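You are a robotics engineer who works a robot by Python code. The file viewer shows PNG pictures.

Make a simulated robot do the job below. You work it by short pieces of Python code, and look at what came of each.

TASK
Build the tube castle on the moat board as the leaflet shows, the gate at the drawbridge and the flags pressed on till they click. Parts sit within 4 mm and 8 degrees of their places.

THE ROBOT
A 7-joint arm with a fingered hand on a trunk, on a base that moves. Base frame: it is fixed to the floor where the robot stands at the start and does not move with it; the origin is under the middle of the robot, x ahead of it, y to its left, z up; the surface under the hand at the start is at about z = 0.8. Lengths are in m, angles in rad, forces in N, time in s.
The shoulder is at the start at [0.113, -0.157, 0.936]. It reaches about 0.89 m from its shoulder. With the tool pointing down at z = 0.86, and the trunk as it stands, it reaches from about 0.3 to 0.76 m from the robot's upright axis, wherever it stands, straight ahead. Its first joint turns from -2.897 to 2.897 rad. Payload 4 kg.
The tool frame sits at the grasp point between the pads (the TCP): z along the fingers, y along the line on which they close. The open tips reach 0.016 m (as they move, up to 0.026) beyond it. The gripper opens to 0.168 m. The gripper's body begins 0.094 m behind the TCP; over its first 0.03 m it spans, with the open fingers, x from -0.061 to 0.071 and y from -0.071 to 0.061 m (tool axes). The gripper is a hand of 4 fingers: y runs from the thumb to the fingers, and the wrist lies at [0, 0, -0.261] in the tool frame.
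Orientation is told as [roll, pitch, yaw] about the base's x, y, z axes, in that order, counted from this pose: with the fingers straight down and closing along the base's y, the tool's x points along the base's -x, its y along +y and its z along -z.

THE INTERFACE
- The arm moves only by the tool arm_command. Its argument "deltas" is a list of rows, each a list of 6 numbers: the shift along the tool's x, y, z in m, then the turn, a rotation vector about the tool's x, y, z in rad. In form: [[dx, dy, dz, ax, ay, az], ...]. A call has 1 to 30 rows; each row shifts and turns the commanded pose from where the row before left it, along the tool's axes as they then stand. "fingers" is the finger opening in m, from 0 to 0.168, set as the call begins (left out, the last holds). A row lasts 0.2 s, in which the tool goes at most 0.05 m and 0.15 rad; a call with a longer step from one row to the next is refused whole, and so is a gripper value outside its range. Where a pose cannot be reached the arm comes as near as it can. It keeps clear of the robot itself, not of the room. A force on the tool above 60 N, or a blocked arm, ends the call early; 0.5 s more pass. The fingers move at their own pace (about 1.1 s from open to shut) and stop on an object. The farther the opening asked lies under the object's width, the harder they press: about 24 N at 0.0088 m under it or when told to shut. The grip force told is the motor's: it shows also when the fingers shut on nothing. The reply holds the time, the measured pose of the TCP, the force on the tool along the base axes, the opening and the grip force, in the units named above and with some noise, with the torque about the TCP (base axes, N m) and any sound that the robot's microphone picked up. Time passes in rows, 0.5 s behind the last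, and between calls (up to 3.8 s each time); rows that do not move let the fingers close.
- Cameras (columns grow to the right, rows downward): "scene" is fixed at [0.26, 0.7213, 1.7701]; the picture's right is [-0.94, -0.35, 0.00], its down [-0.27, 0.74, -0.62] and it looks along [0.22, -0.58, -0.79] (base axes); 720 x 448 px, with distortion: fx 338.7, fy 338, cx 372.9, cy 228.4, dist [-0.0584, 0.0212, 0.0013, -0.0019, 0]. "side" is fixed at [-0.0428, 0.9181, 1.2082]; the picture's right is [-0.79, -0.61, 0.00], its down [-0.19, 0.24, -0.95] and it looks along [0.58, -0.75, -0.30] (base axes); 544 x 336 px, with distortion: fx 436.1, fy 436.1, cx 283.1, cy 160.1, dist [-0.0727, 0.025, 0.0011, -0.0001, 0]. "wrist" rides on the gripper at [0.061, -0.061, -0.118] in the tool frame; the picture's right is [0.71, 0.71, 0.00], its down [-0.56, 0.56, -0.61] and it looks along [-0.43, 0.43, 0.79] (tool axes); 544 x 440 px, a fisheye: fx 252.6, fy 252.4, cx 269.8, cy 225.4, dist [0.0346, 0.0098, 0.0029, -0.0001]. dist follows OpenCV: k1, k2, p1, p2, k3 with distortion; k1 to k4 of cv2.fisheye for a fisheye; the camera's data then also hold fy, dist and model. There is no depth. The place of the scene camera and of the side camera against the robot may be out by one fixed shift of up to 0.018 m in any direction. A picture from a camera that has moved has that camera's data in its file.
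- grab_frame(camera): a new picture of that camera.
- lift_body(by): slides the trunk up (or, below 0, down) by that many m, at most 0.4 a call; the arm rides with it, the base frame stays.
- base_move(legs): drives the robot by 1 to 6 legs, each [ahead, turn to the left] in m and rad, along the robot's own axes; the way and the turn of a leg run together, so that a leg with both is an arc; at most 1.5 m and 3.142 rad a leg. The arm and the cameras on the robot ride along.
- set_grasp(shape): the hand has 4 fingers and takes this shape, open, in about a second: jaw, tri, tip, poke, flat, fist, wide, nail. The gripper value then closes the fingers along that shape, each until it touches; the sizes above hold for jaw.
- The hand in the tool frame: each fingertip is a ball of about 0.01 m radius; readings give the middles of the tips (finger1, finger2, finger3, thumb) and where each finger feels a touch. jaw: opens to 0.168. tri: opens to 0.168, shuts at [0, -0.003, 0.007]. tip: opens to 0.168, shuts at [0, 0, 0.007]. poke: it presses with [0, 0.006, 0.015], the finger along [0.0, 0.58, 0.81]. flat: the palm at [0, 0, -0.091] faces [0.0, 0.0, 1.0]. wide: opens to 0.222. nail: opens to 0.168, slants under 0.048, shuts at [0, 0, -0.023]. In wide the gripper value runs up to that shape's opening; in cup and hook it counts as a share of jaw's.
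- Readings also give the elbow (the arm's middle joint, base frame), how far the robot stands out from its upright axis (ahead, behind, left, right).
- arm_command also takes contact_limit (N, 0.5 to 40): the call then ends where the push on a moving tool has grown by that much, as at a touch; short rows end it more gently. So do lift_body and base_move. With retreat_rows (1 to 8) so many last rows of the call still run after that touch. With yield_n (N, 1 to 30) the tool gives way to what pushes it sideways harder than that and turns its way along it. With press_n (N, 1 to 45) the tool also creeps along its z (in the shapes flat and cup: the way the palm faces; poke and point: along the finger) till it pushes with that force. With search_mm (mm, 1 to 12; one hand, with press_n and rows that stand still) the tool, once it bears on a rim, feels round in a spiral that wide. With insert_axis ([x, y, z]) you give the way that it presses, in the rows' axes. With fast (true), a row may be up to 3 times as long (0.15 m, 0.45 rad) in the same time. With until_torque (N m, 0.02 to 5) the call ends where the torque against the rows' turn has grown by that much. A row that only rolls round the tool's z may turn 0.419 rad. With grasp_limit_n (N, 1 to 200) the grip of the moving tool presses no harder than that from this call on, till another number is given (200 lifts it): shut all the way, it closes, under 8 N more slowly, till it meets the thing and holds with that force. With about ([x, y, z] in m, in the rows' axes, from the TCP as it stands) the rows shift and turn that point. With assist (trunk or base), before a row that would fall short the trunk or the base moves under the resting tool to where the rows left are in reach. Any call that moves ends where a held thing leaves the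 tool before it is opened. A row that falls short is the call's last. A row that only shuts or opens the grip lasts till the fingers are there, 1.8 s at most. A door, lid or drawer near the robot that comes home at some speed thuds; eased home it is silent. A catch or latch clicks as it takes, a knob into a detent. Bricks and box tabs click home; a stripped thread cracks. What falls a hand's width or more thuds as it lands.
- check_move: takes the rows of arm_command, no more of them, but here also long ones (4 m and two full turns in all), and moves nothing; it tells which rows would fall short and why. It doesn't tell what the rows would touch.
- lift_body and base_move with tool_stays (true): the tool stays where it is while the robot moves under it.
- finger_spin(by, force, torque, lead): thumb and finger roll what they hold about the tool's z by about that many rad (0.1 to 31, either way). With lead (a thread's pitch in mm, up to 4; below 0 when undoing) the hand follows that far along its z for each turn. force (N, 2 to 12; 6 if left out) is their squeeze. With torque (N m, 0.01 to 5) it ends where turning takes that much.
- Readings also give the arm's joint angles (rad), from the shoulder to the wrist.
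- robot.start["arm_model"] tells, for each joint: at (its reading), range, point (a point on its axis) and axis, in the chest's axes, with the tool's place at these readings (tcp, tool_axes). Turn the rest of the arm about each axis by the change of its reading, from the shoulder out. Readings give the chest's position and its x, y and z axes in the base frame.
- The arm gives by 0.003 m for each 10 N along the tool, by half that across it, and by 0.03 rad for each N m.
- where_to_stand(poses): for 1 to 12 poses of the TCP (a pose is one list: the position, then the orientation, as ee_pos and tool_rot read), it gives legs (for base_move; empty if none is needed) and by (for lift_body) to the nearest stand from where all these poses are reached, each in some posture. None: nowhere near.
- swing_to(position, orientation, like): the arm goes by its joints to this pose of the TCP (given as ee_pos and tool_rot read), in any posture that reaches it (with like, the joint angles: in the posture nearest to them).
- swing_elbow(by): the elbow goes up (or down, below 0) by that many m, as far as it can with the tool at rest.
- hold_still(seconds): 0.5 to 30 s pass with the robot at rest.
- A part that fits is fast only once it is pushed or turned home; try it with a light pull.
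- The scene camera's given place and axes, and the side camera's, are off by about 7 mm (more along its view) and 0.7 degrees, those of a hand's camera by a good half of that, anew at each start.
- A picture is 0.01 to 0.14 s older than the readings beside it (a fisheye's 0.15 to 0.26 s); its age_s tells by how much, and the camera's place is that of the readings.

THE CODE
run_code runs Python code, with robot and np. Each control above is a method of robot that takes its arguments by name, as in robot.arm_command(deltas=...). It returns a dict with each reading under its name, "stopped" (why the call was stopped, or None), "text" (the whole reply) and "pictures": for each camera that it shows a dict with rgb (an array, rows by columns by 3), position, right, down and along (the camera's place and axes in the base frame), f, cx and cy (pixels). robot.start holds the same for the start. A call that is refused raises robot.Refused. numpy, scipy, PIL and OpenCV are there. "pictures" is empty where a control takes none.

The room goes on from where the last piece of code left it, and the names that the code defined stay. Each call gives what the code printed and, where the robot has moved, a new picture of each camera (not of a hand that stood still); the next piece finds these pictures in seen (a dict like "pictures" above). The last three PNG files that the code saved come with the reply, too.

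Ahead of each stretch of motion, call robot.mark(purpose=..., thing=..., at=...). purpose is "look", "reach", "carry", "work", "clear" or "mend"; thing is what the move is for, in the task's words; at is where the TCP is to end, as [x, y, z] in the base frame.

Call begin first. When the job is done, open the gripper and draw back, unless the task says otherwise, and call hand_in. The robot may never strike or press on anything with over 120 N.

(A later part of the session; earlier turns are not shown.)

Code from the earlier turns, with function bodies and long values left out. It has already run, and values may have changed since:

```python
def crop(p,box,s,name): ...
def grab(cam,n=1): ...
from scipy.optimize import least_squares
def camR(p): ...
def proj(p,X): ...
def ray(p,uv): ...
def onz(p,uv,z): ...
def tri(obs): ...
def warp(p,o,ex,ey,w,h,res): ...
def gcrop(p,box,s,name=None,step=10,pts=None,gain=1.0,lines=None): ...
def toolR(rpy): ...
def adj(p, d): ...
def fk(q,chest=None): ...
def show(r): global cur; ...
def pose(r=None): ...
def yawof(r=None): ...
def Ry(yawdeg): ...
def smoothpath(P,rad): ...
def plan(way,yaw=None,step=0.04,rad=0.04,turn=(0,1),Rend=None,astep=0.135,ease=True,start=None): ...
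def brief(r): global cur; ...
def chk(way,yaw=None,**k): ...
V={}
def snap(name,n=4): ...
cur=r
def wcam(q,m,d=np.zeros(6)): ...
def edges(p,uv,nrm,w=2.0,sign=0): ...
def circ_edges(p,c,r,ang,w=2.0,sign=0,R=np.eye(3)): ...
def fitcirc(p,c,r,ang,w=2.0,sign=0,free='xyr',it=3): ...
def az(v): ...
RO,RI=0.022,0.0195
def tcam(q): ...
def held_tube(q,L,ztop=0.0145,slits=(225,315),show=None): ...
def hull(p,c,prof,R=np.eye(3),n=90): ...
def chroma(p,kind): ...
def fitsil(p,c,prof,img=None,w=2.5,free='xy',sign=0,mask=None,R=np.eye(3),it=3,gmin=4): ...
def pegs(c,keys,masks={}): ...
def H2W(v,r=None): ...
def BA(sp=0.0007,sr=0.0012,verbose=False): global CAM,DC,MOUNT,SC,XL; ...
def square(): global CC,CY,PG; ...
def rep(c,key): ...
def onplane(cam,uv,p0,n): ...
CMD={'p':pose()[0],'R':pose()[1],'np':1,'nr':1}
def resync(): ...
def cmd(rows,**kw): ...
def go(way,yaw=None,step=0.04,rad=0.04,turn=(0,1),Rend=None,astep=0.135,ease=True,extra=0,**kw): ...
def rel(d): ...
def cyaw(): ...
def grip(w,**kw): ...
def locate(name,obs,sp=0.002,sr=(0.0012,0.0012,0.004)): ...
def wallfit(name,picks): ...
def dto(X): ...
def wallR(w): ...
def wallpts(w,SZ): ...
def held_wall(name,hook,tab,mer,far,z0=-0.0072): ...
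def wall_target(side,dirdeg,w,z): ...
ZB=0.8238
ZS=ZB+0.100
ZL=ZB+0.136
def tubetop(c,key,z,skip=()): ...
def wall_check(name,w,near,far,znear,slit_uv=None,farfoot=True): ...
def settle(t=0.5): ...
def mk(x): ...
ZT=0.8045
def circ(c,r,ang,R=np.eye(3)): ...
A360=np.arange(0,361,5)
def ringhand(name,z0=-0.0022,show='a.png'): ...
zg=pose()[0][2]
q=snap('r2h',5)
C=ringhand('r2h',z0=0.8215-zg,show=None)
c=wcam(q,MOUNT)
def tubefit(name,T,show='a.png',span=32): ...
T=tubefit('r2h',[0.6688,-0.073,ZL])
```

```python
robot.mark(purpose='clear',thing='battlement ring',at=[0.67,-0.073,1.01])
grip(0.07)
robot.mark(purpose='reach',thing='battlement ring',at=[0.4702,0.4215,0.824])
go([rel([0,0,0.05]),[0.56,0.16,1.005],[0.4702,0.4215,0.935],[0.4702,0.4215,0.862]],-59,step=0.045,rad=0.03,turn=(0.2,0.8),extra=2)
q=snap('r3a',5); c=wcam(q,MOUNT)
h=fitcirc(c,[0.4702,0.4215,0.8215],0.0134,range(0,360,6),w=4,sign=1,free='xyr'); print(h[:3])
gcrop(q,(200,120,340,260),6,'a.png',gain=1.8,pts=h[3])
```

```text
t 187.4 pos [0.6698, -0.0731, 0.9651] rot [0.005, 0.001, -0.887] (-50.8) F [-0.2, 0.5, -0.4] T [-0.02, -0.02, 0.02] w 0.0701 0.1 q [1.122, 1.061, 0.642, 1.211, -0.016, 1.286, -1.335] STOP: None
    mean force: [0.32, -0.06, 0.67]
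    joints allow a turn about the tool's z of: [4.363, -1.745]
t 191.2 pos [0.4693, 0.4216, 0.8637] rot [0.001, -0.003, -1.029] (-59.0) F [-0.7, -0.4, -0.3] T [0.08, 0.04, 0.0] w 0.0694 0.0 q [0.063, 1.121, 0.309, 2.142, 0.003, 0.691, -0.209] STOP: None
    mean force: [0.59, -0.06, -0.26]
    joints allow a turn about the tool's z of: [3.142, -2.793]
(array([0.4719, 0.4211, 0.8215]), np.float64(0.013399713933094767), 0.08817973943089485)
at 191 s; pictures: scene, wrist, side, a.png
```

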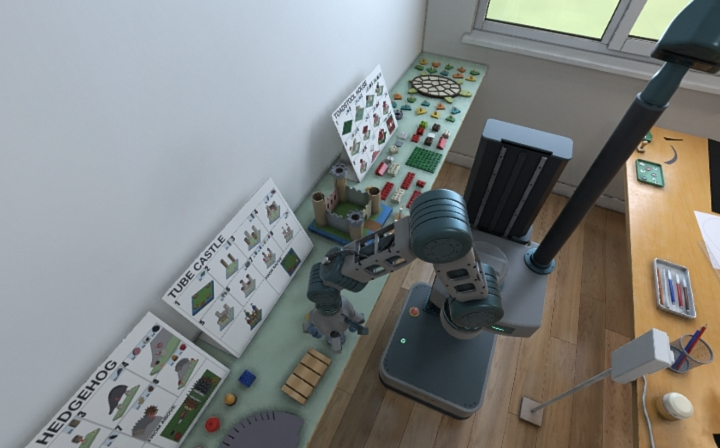

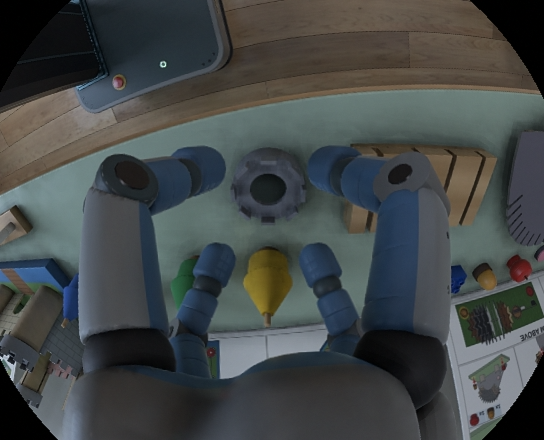

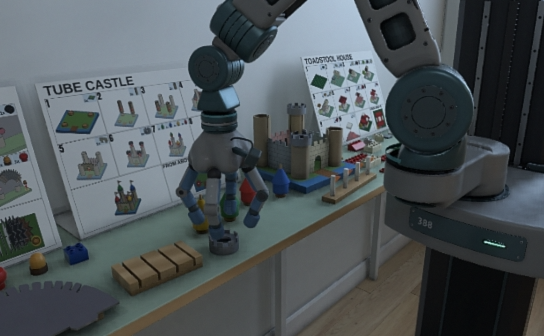

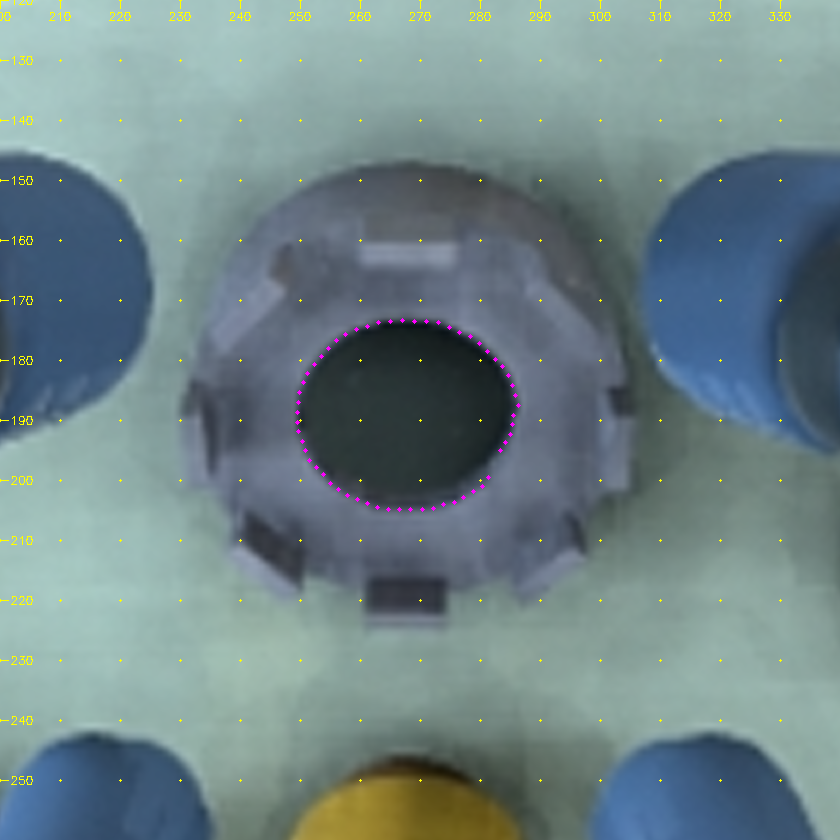

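```python
go([rel(dto([0.4714,0.4213,0.824]))],-59,step=0.018)
grip(0.03,grasp_limit_n=10)
zg=pose()[0][2]
assert cur['gripper_width']>0.045
robot.mark(purpose='carry',thing='battlement ring',at=[0.6835,0.0613,0.966])
go([rel([0,0,0.09]),[0.53,0.27,0.995],[0.683,0.062,1.028],[0.683,0.062,0.988]],-51.1,step=0.04,rad=0.02,turn=(0.2,0.8),extra=2)
q=snap('r3h',5); C=ringhand('r3h',z0=0.8215-zg,show=None)
print('ring world',H2W(C))
T=tubefit('r3h',[0.6835,0.0613,ZL]); print(T-H2W(C))
```

```text
t 192.3 pos [0.4717, 0.4225, 0.8232] rot [-0.002, -0.002, -1.028] (-58.9) F [0.0, -0.3, 0.1] T [0.01, 0.01, 0.04] w 0.0694 0.0 q [0.073, 1.11, 0.429, 2.147, 0.003, 0.565, -0.211] STOP: None
    joints allow a turn about the tool's z of: [3.142, -2.793]
t 193.3 pos [0.4714, 0.4224, 0.8235] rot [0.0, -0.002, -1.028] (-58.9) F [-0.2, 0.1, -0.1] T [-0.01, 0.0, 0.0] w 0.047 10.1 q [0.073, 1.112, 0.428, 2.149, 0.002, 0.565, -0.211] STOP: None
    mean force: [0.07, 0.24, 0.17]
    touch: [[0.0268, -0.0002, 0.0069], [-0.0001, 0.0286, 0.0067], [-0.0259, -0.0002, 0.0066], [0.0002, -0.0248, 0.0061]]
    joints allow a turn about the tool's z of: [3.142, -2.793]
t 197.2 pos [0.6821, 0.0619, 0.9873] rot [0.001, 0.003, -0.893] (-51.2) F [-0.1, 0.6, -0.2] T [0.02, 0.0, 0.01] w 0.0487 9.5 q [0.89, 1.063, 0.518, 1.337, -0.003, 1.29, -1.108] STOP: None
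    mean force: [0.24, -0.23, -0.25]
    touch: [[0.0273, -0.0001, 0.0066], [-0.0006, 0.0275, 0.0058], [-0.026, 0.0006, 0.0059], [-0.0001, -0.0246, 0.0056]]
    joints allow a turn about the tool's z of: [4.014, -1.92]
hole (array([ 0.0005,  0.0017, -0.002 ]), np.float64(0.013477283102157709), 0.1452096209535727) (array([ 0.    ,  0.0012, -0.0011]), 0.01338, 0.13265720989410862)
bottom (array([ 0.0005,  0.0017, -0.0213]), 0.0262, 0.07124815628717536)
ring world [0.6837 0.0626 0.9853]
tube [0.685  0.0609 0.9598] r 0.02268492855698224 res 0.09247084694305116 22 [6, 6]
[ 0.0013 -0.0016 -0.0255]
at 197 s; pictures: scene, wrist, side, a.png
```

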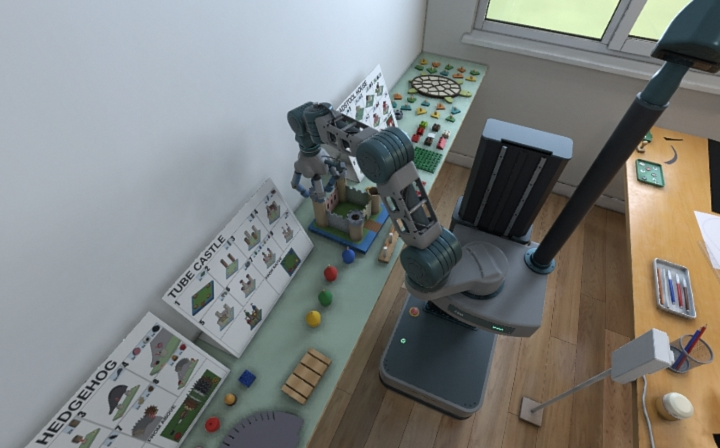

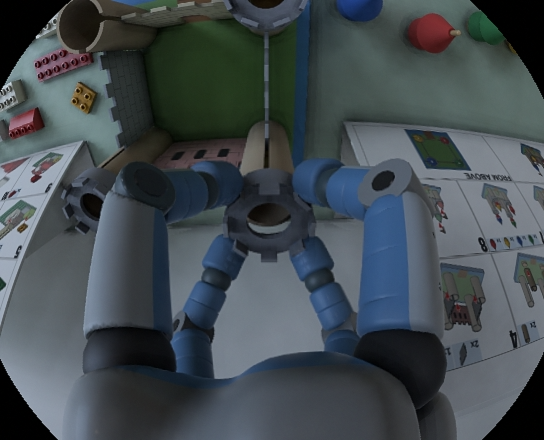

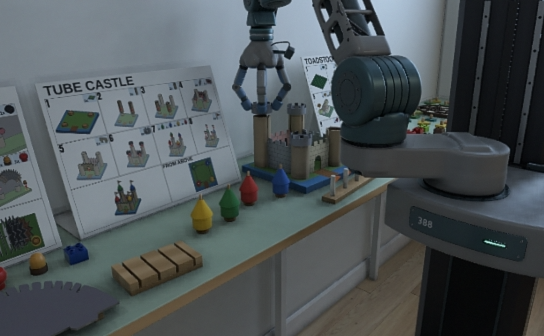

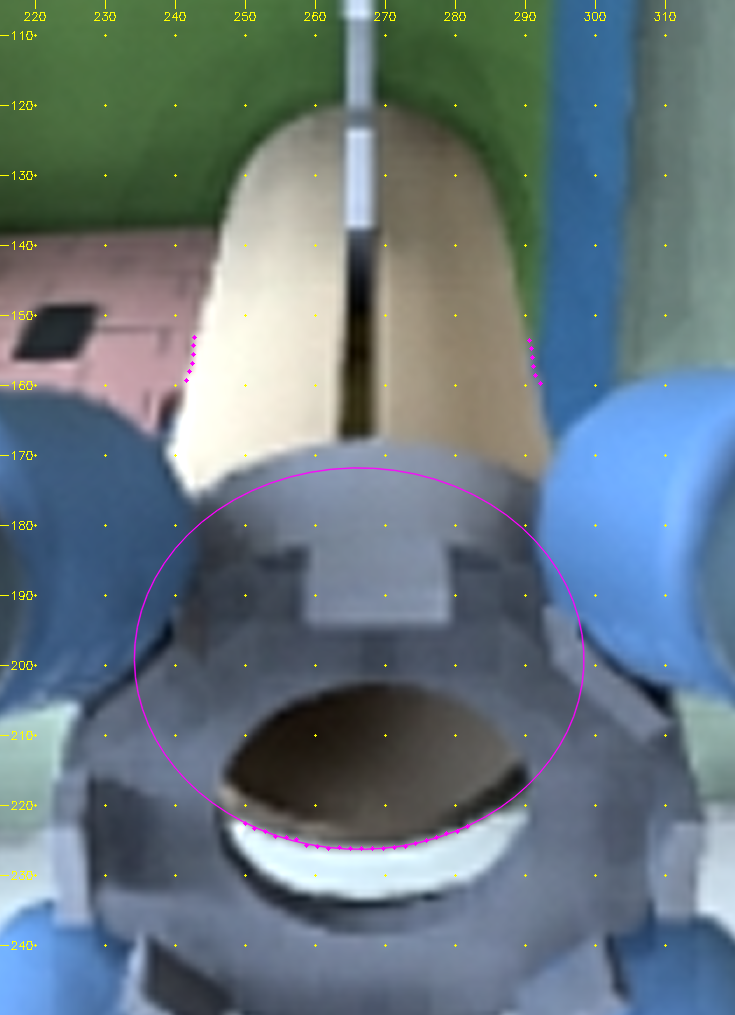

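```python
go([rel([0.001,-0.0013,-0.002]),rel([0.001,-0.0013,-0.025])],Rend=CMD['R'],step=0.0045,rad=0.001,contact_limit=3.5)
print('ring world',H2W(C))
gcrop(grab('side',4),(240,60,360,190),8,'c.png',gain=1.6)
```

```text
t 198.8 pos [0.6837, 0.0601, 0.9753] rot [0.001, 0.003, -0.893] (-51.2) F [-1.0, 0.1, 0.2] T [0.03, 0.0, -0.02] w 0.0491 9.6 q [0.89, 1.066, 0.538, 1.347, -0.003, 1.26, -1.112] STOP: stopped in row 5: the force on the tool changed by as much as was asked; the commanded pose now lies on the row's line, as far along as the tool got
    touch: [[0.0268, -0.0004, 0.0051], [0.0002, 0.0286, 0.0053], [-0.0261, 0.0003, 0.0066], [0.0, -0.025, 0.0051]]
    joints allow a turn about the tool's z of: [4.014, -1.92]
    stopped in row 5: the force on the tool changed by as much as was asked; the commanded pose now lies on the row's line, as far along as the tool got
ring world [0.6853 0.0608 0.9733]
at 199 s; pictures: scene, wrist, side, c.png
```

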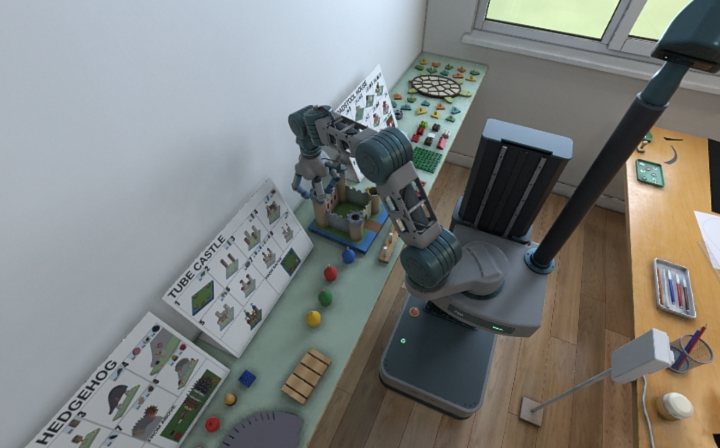

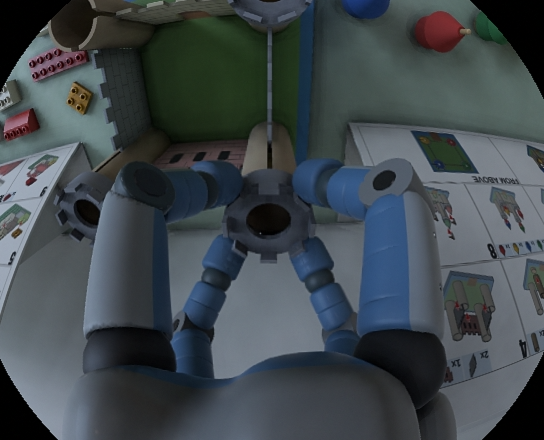

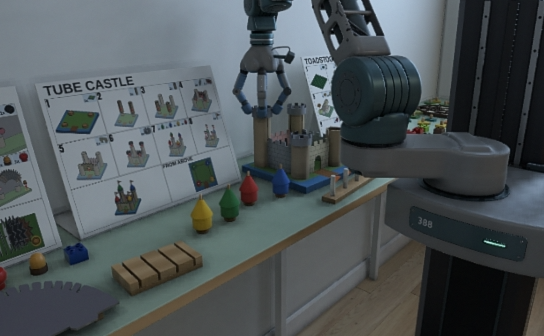

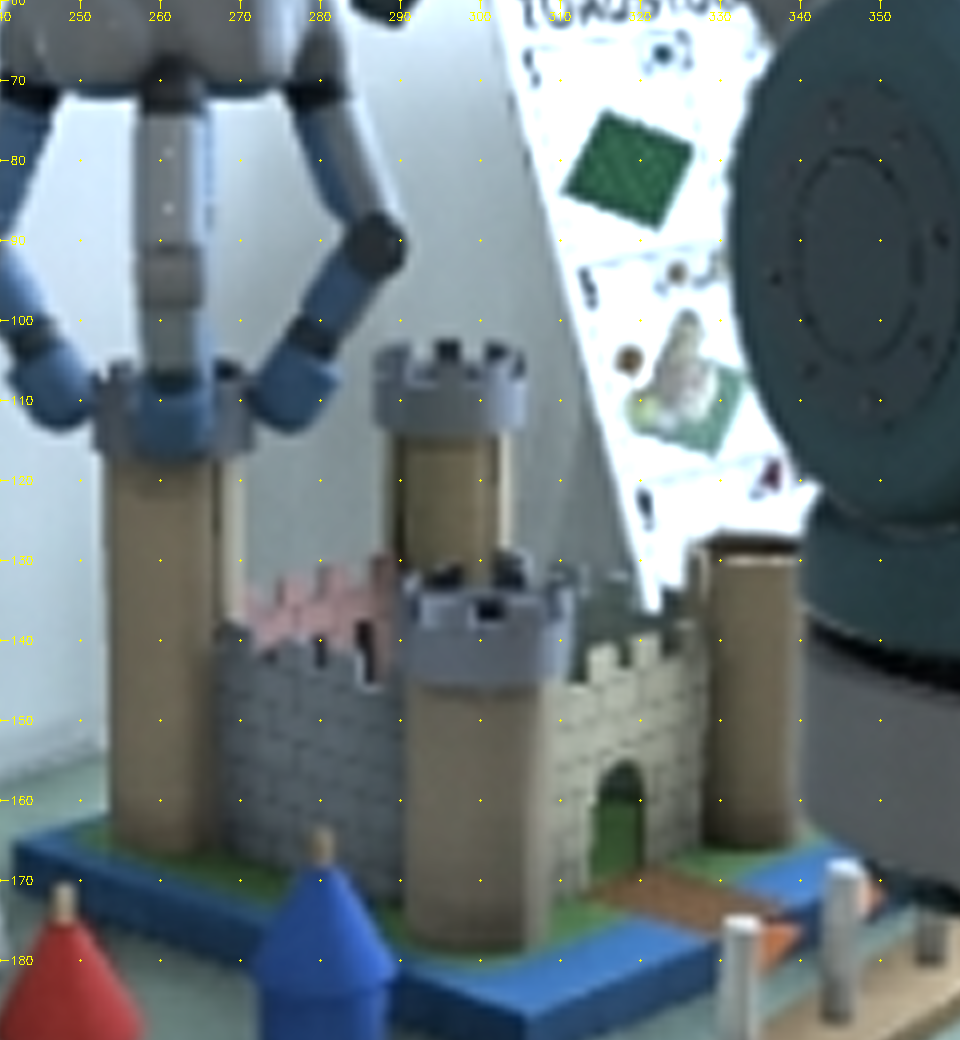

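```python
go([rel([-0.0005,0,-0.0135])],Rend=CMD['R'],step=0.0045,contact_limit=4)
print('ring world',H2W(C))
gcrop(grab('side',4),(240,60,360,190),8,'c.png',gain=1.6)
for n in ('v17','v18','v19'):
    print(n,V[n]['tcp'],np.degrees(np.arctan2(-V[n]['Rt'][0,1],V[n]['Rt'][1,1])))
gcrop(V['v18'],(0,0,544,440),2,'a.png',gain=1.4,step=20)
gcrop(grab('scene',4),(370,80,450,160),12,'b.png',gain=1.2)
```

```text
t 200.1 pos [0.6822, 0.0601, 0.964] rot [0.001, 0.001, -0.893] (-51.2) F [0.3, -0.1, 1.8] T [0.02, -0.04, 0.04] w 0.0491 10.3 q [0.881, 1.075, 0.552, 1.368, -0.002, 1.225, -1.114] STOP: None
    touch: [[0.0272, 0.0006, 0.0055], [0.0, 0.0279, 0.0052], [-0.0253, -0.0001, 0.0069], [-0.0003, -0.025, 0.0048]]
    joints allow a turn about the tool's z of: [4.014, -1.92]
ring world [0.6838 0.0608 0.962 ]
v17 [ 0.4959 -0.5101  0.9843] -136.70772991821443
v18 [ 0.4193 -0.7204  0.9285] -123.9885252319351
v19 [ 0.4136 -0.7182  0.8896] -124.1033459749196
at 200 s; pictures: scene, wrist, side, c.png, a.png, b.png
```

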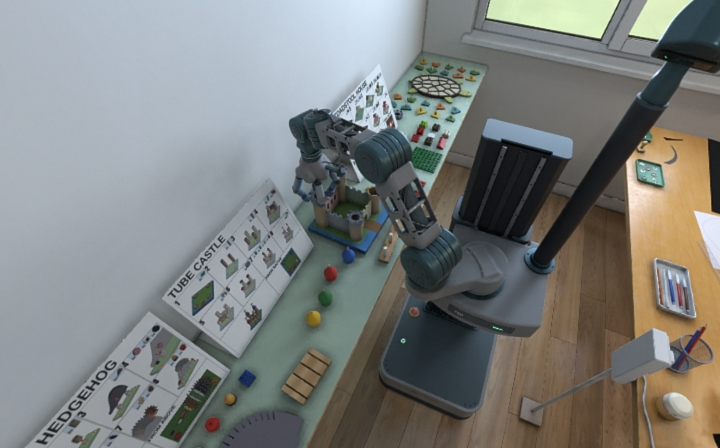

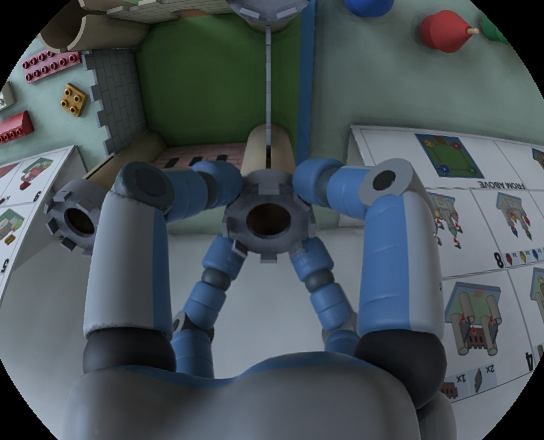

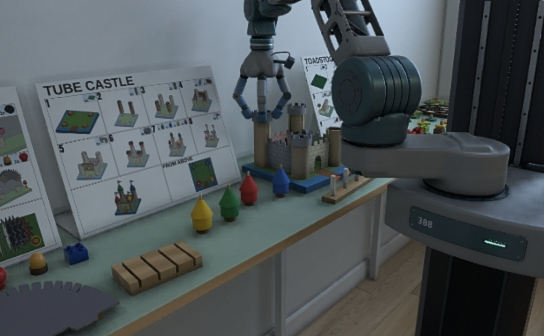

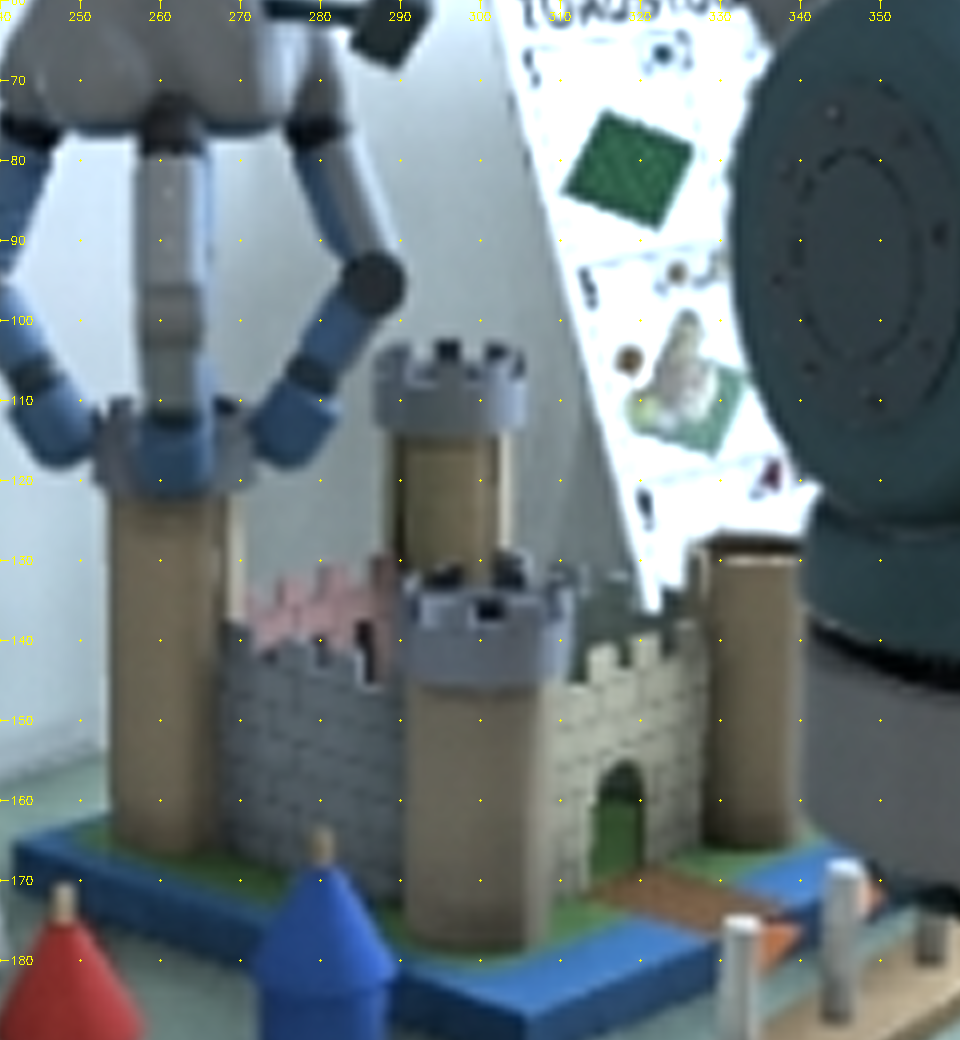

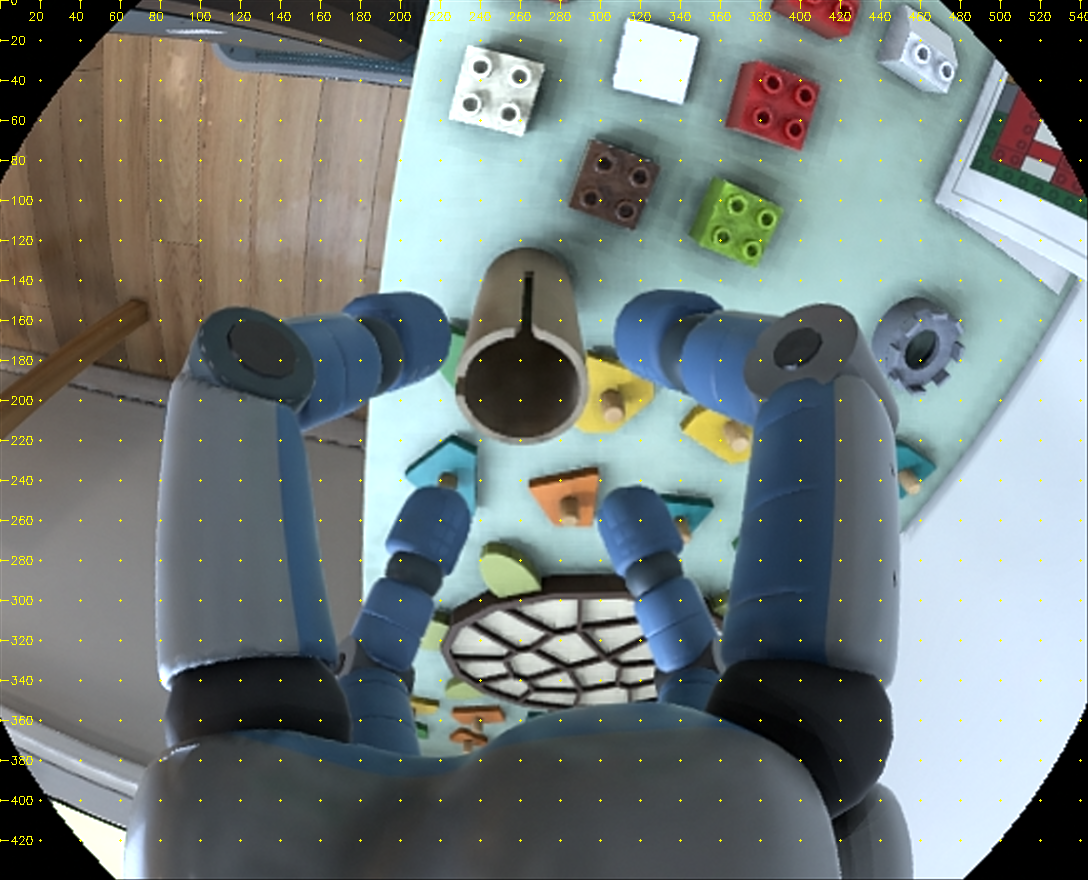

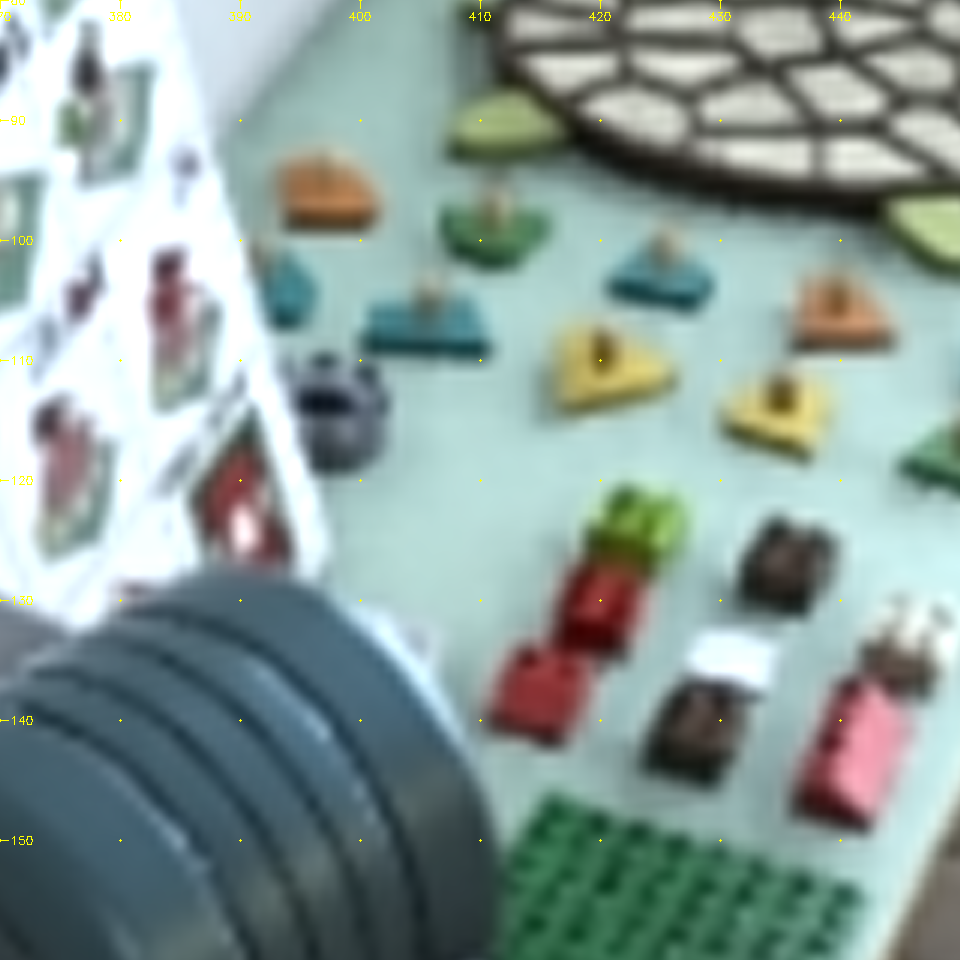

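```python
c=wcam(V['v18'],MOUNT)
print('r4',onz(c,(459.5,175),0.8215),'leaflet foot',onz(c,(468,102),ZT),'prop',onz(c,(530,148),ZT))
for n,uv in dict(teal1=(405,107),teal2=(393.5,104),yellow=(420,111),ring=(397,113.5),green=(423,124)).items(): print(n,onz(SC,uv,0.815 if n!='ring' else 0.8215))
print(cur['chest position'],cur['robot x, y, heading'],cur['elbow'])
for d in (0.45,0.5):
    off=d*np.array([np.cos(1.515),np.sin(1.515),0]); X=np.array([0.646,-0.688,0.824])+off
    print(d,X); chk([[0.68,0.06,1.01],[0.53,-0.16,1.0],[X[0],X[1],0.92],X],-42)
```

```text
r4 [ 0.6419 -0.6894  0.8215] leaflet foot [ 0.6205 -0.6095  0.8045] prop [ 0.7672 -0.6177  0.8045]
teal1 [ 0.6302 -0.7672  0.815 ]
teal2 [ 0.6926 -0.772   0.815 ]
yellow [ 0.5504 -0.7605  0.815 ]
ring [ 0.6472 -0.6877  0.8215]
green [ 0.5078 -0.6591  0.815 ]
[0.1395, 0.0923, 1.084] [0.1391, 0.0922, 1.515] [0.4311, 0.1804, 1.2867]
0.45 [ 0.6711 -0.2387  0.824 ]
every row is in reach
fingertips at the last pose, as now bent (base frame): [[0.647, -0.215, 0.817], [0.695, -0.212, 0.817], [0.697, -0.26, 0.816], [0.651, -0.261, 0.817]]
0.5 [ 0.6739 -0.1888  0.824 ]
every row is in reach
fingertips at the last pose, as now bent (base frame): [[0.65, -0.165, 0.817], [0.698, -0.162, 0.817], [0.7, -0.21, 0.816], [0.654, -0.211, 0.817]]
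at 200 s; pictures: scene, wrist, side
```

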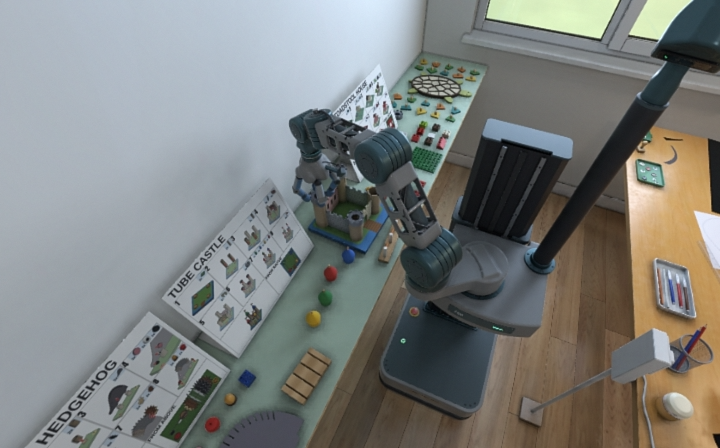

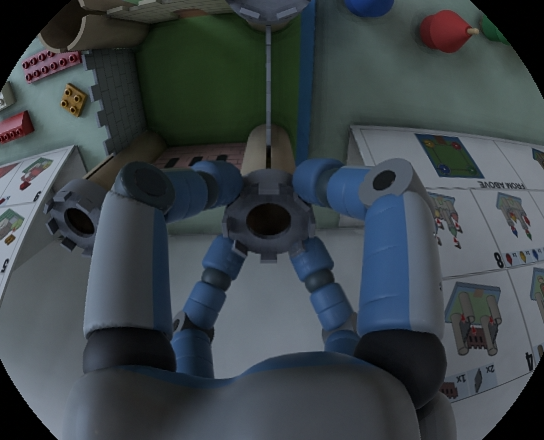

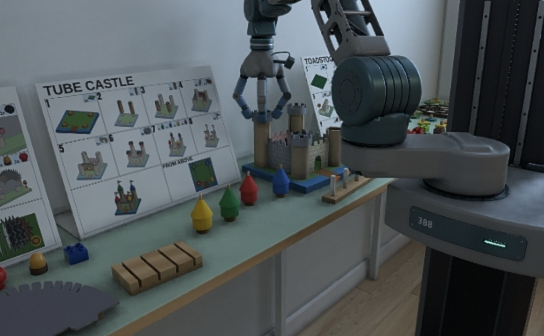

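```python
robot.mark(purpose='clear',thing='battlement ring',at=[0.682,0.06,1.01])
grip(0.066)
robot.mark(purpose='reach',thing='battlement ring',at=[0.645,-0.688,0.824])
go([rel([0,0,0.048]),[0.56,-0.19,1.0]],-42,step=0.045,rad=0.025,turn=(0.3,1))
brief(robot.base_move(legs=[[-0.45,0]])); resync(); print(cur['robot x, y, heading'])
q=snap('r4a',4)
gcrop(q,(0,0,544,440),2,'a.png',gain=1.3,step=20)
```

```text
t 201.1 pos [0.6839, 0.0599, 0.9635] rot [-0.001, 0.003, -0.893] (-51.2) F [0.0, -0.5, 1.2] T [0.01, -0.01, 0.02] w 0.0664 0.1 q [0.881, 1.077, 0.552, 1.37, -0.002, 1.223, -1.114] STOP: None
    mean force: [0.31, -0.28, 1.19]
    joints allow a turn about the tool's z of: [4.014, -1.92]
t 203.5 pos [0.5595, -0.1896, 0.9997] rot [0.0, 0.0, -0.738] (-42.3) F [-0.7, -0.2, -0.1] T [0.01, 0.0, -0.01] w 0.0665 0.0 q [1.323, 1.171, 0.539, 1.26, -0.007, 1.344, -1.803] STOP: None
    joints allow a turn about the tool's z of: [6.109, -1.222]
t 206.2 pos [0.5403, -0.6265, 1.0006] rot [0.002, 0.001, -0.731] (-41.9) F [-0.3, 1.3, 0.2] T [-0.02, 0.04, 0.01] w 0.0665 0.0 q [1.321, 1.169, 0.539, 1.262, -0.003, 1.342, -1.803] STOP: None
[0.1198, -0.3456, 1.521]
at 206 s; pictures: scene, wrist, side, a.png
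```

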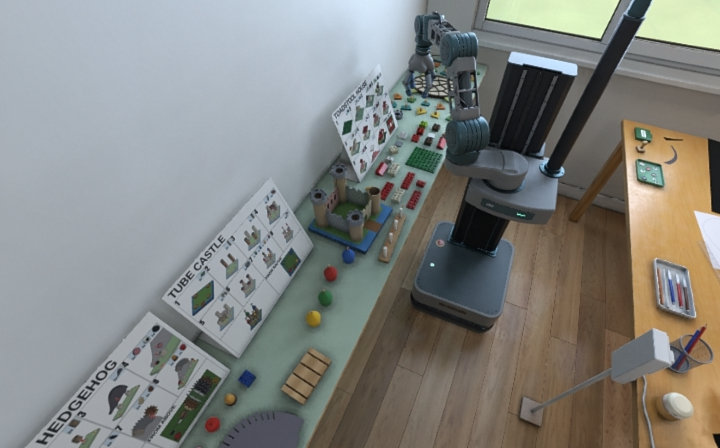

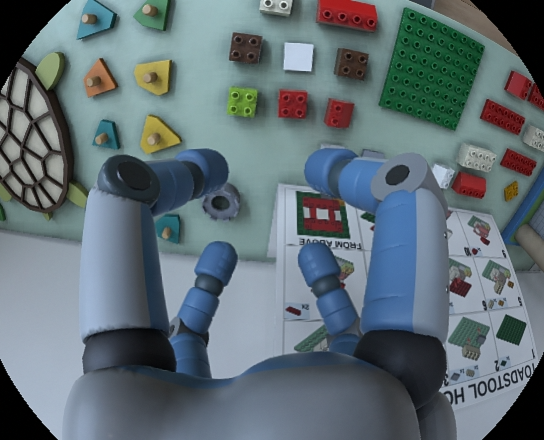

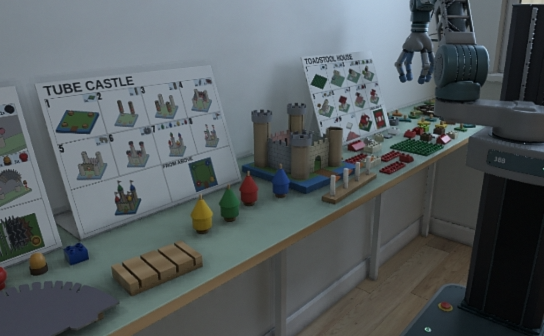

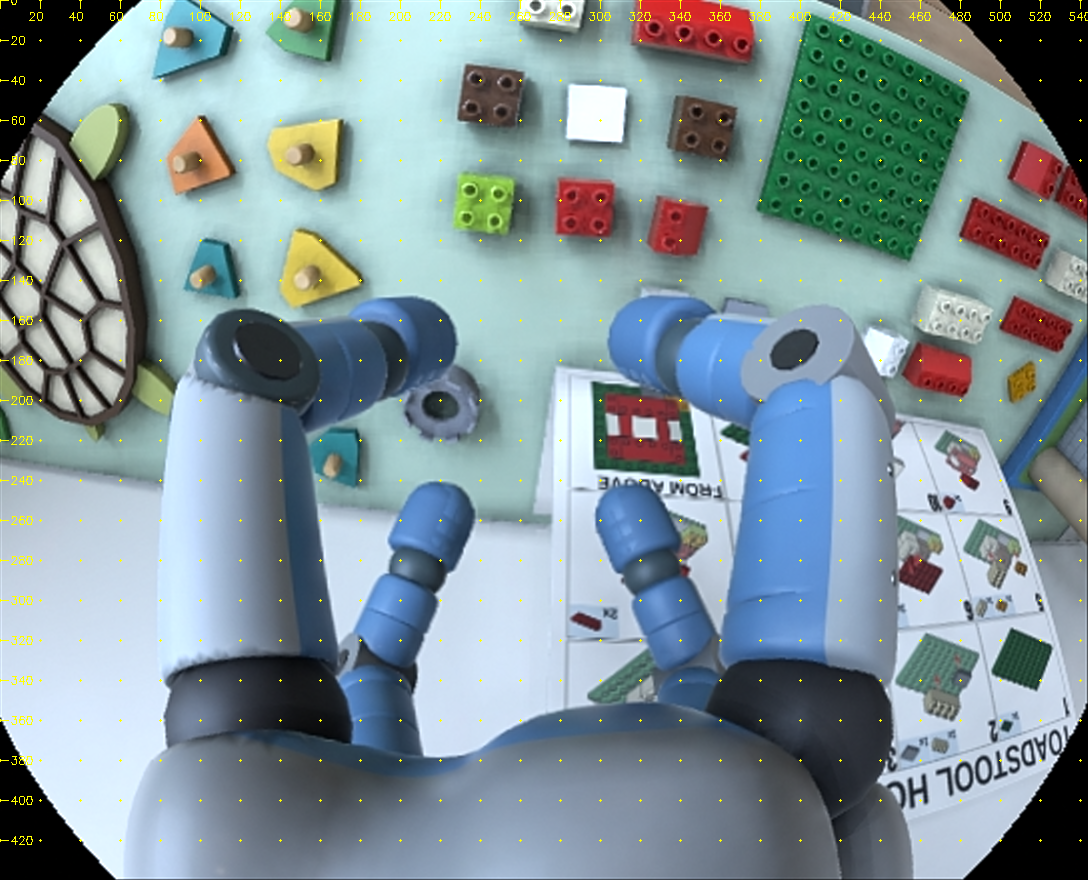

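```python
c=wcam(q,MOUNT)
C4=onz(c,(219,203),0.8215); h=fitcirc(c,C4,0.0134,range(0,360,6),w=3,sign=1,free='xyr'); print(h[:3])
print('foot',onz(c,(277.3,183.5),ZT),'prop',onz(c,(267,256),ZT),'prop2',onz(c,(269,220),ZT))
# leaflet edge: intersect with the leaflet plane guessed from foot line and slope
f1=onz(c,(277.3,183.5),ZT); f2=onz(c,(491.5,214),ZT); print(f2)
d=(f2-f1)/np.linalg.norm(f2-f1); up=np.cross(d,[0,0,1.0]); up=up*np.sign(up[0])*0.107+[0,0,0.285]; n=np.cross(d,up); n/=np.linalg.norm(n)
for uv in [(276.3,220),(275.7,280),(275.5,320),(275.5,355)]:
    rr=ray(c,np.array([uv],float))[0]; t=((f1-c['position'])@n)/(rr@n); print(uv,c['position']+t*rr)
print('teal',onz(c,(170,228),0.815))
gcrop(q,(180,160,320,300),7,'a.png',gain=1.3,pts=h[3])
```

```text
(array([ 0.6454, -0.6887,  0.8215]), np.float64(0.01291648091936082), 0.31397179006158876)
foot [ 0.6198 -0.6088  0.8045] prop [ 0.7631 -0.6164  0.8045] prop2 [ 0.6845 -0.6171  0.8045]
[ 0.6441 -0.1788  0.8045]
(276.3, 220) [ 0.6414 -0.6103  0.862 ]
(275.7, 280) [ 0.6695 -0.6108  0.9368]
(275.5, 320) [ 0.6854 -0.6107  0.9792]
(275.5, 355) [ 0.6985 -0.6104  1.0139]
teal [ 0.7004 -0.7759  0.815 ]
at 206 s; pictures: a.png
```

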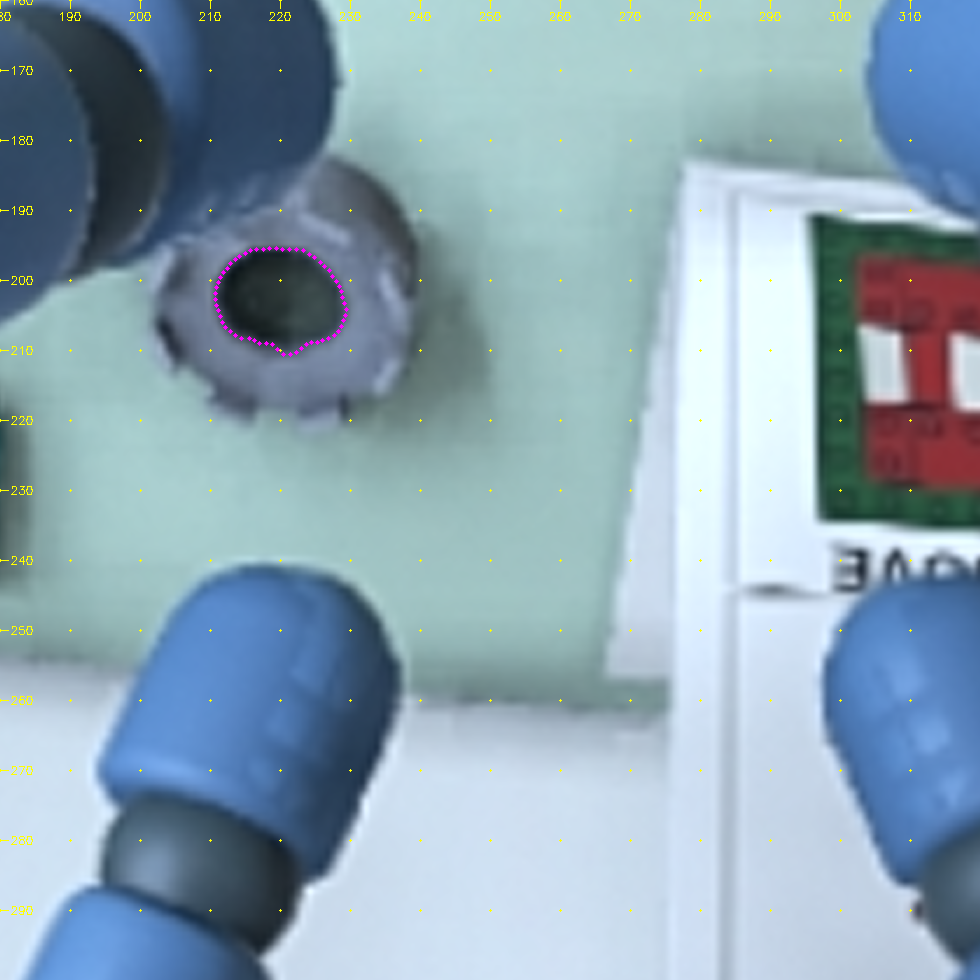

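```python
go([[0.61,-0.698,0.955],[0.645,-0.6895,0.905],[0.645,-0.6895,0.862]],-45,step=0.035,rad=0.025,extra=2)
q=snap('r4b',5); c=wcam(q,MOUNT)
h=fitcirc(c,[0.645,-0.689,0.8215],0.0134,range(0,360,6),w=4,sign=1,free='xyr'); print(h[:3])
gcrop(q,(200,120,340,260),6,'a.png',gain=1.8,pts=h[3])
gcrop(grab('scene',4),(340,0,470,130),7,'b.png',gain=1.1)
```

```text
t 208.1 pos [0.6461, -0.6888, 0.8612] rot [-0.006, 0.0, -0.788] (-45.1) F [-0.6, -0.3, -0.1] T [-0.02, 0.0, 0.03] w 0.0664 0.0 q [1.614, 0.726, 1.056, 0.852, 0.016, 1.234, -1.618] STOP: None
    mean force: [0.2, -0.4, 0.06]
    joints allow a turn about the tool's z of: [4.538, -1.396]
(array([ 0.6449, -0.6899,  0.8215]), np.float64(0.013395884116724936), 0.08957069366789025)
at 208 s; pictures: scene, wrist, side, a.png, b.png
```

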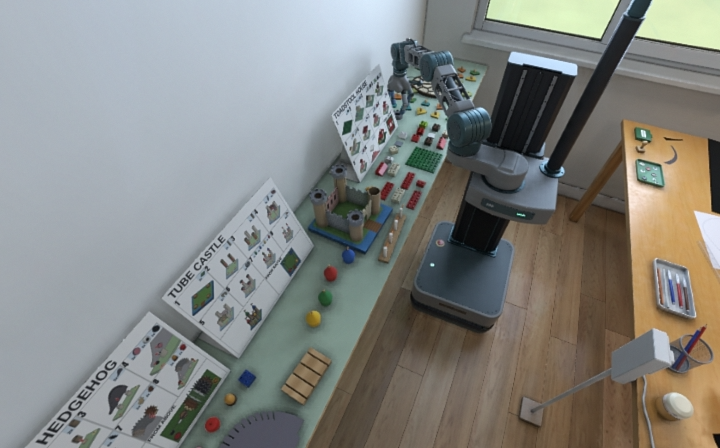

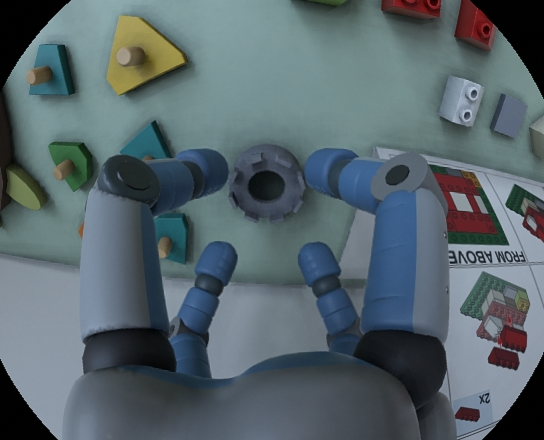

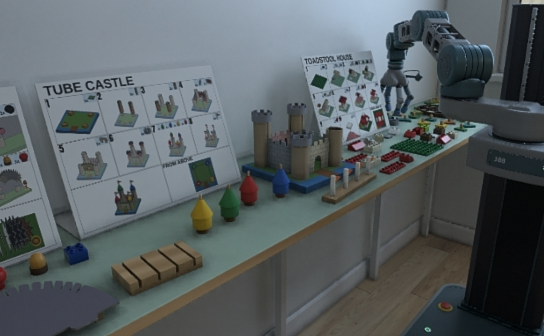

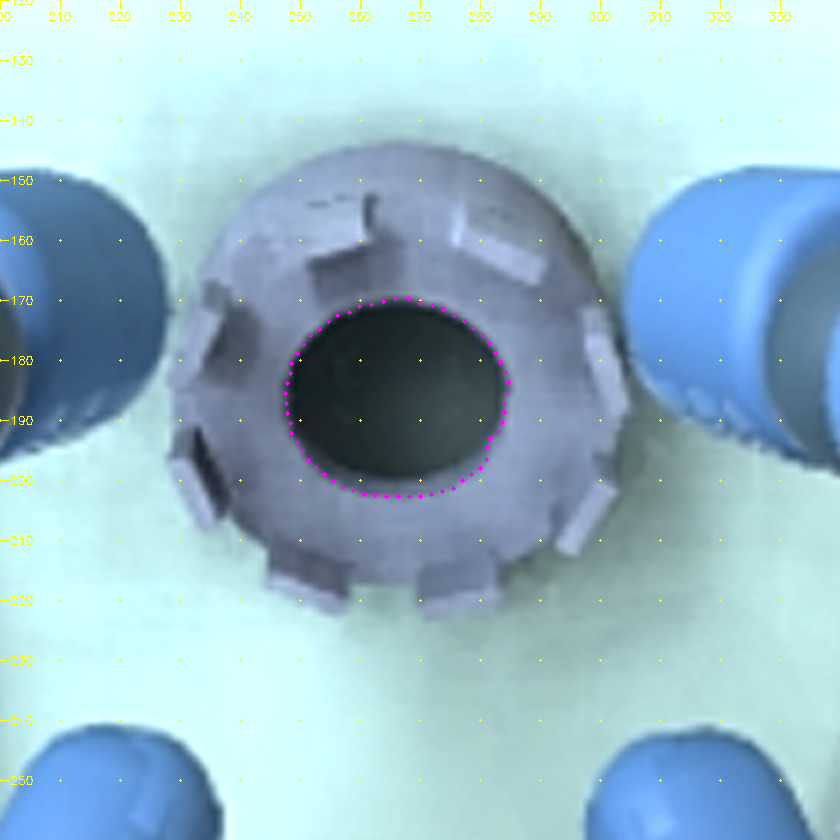

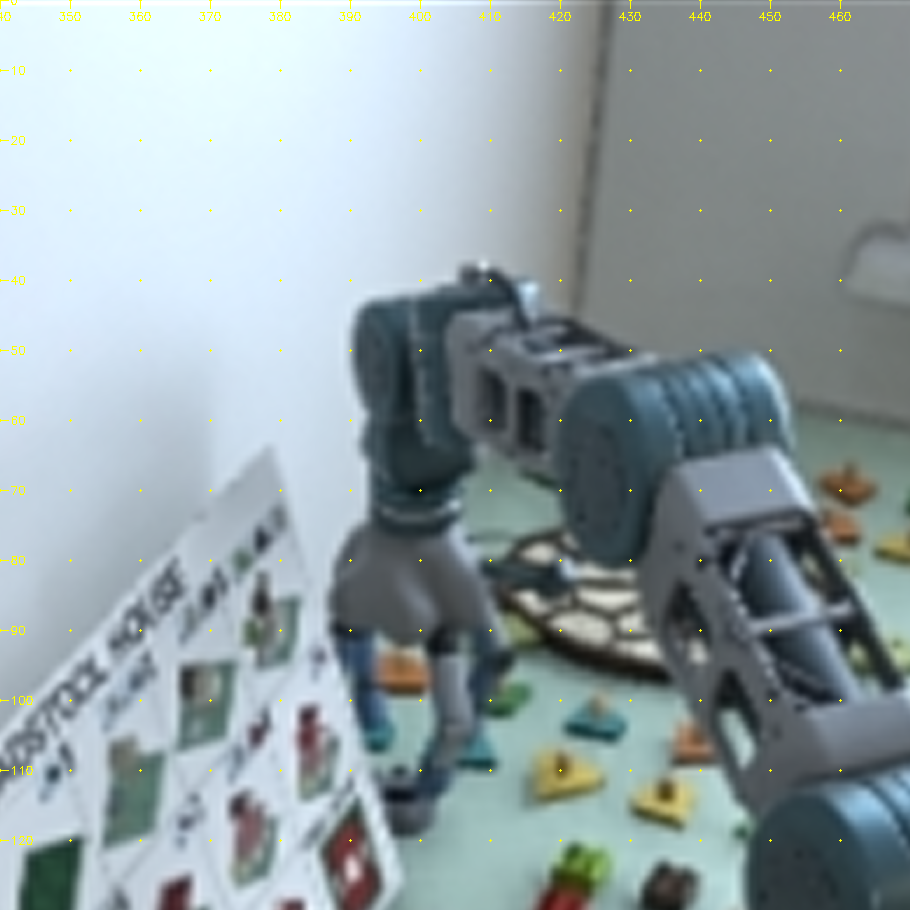

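```python
go([rel(dto([0.6449,-0.6899,0.824]))],-45,step=0.012,contact_limit=5)
assert not cur['stopped']
grip(0.03,grasp_limit_n=10)
zg=pose()[0][2]
assert cur['gripper_width']>0.045
robot.mark(purpose='carry',thing='battlement ring',at=[0.534,-0.058,0.93])
go([rel([0,-0.001,0.06]),[0.55,-0.69,0.96],[0.513,-0.53,0.99]],-51.1,step=0.04,rad=0.03,turn=(0.4,1))
brief(robot.base_move(legs=[[0.44,0]])); resync(); print(cur['robot x, y, heading'])
q=snap('r4c',4)
gcrop(q,(0,0,544,440),2,'a.png',gain=1.3,step=20)
```

```text
t 210.1 pos [0.6427, -0.6902, 0.8246] rot [0.002, -0.003, -0.786] (-45.0) F [-0.2, 0.7, 1.2] T [0.0, -0.01, -0.04] w 0.0664 0.0 q [1.604, 0.749, 1.11, 0.878, -0.007, 1.15, -1.609] STOP: None
    joints allow a turn about the tool's z of: [4.538, -1.396]
t 211.2 pos [0.6429, -0.6904, 0.8241] rot [0.004, -0.003, -0.786] (-45.0) F [0.5, -0.5, 0.2] T [-0.03, 0.0, -0.03] w 0.0505 10.2 q [1.606, 0.747, 1.112, 0.876, -0.007, 1.15, -1.609] STOP: None
    mean force: [-0.09, 0.07, 0.43]
    touch: [[0.0271, -0.0014, 0.007], [0.0006, 0.0265, 0.0068], [-0.0257, 0.0007, 0.0079], [-0.0014, -0.0259, 0.0077]]
    joints allow a turn about the tool's z of: [4.538, -1.396]
t 213.7 pos [0.5124, -0.5291, 0.9902] rot [0.003, 0.002, -0.893] (-51.2) F [0.5, -0.4, -0.3] T [0.01, 0.01, -0.01] w 0.0504 10.7 q [1.042, 1.401, 0.339, 1.592, -0.007, 1.213, -1.593] STOP: None
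    touch: [[0.0275, -0.0018, 0.0077], [0.0008, 0.0268, 0.0084], [-0.0261, 0.0023, 0.0073], [-0.001, -0.0269, 0.0072]]
    joints allow a turn about the tool's z of: [4.538, -1.396]
t 216.6 pos [0.5334, -0.0852, 0.9907] rot [0.002, 0.004, -0.886] (-50.8) F [-0.1, -0.4, 0.3] T [-0.01, 0.02, 0.02] w 0.0504 9.7 q [1.045, 1.398, 0.342, 1.587, -0.007, 1.216, -1.593] STOP: None
    touch: [[0.0277, -0.0011, 0.0065], [0.0008, 0.0271, 0.0077], [-0.0261, 0.0013, 0.0077], [-0.0007, -0.0254, 0.0067]]
[0.139, 0.0972, 1.526]
at 217 s; pictures: scene, wrist, side, a.png
```

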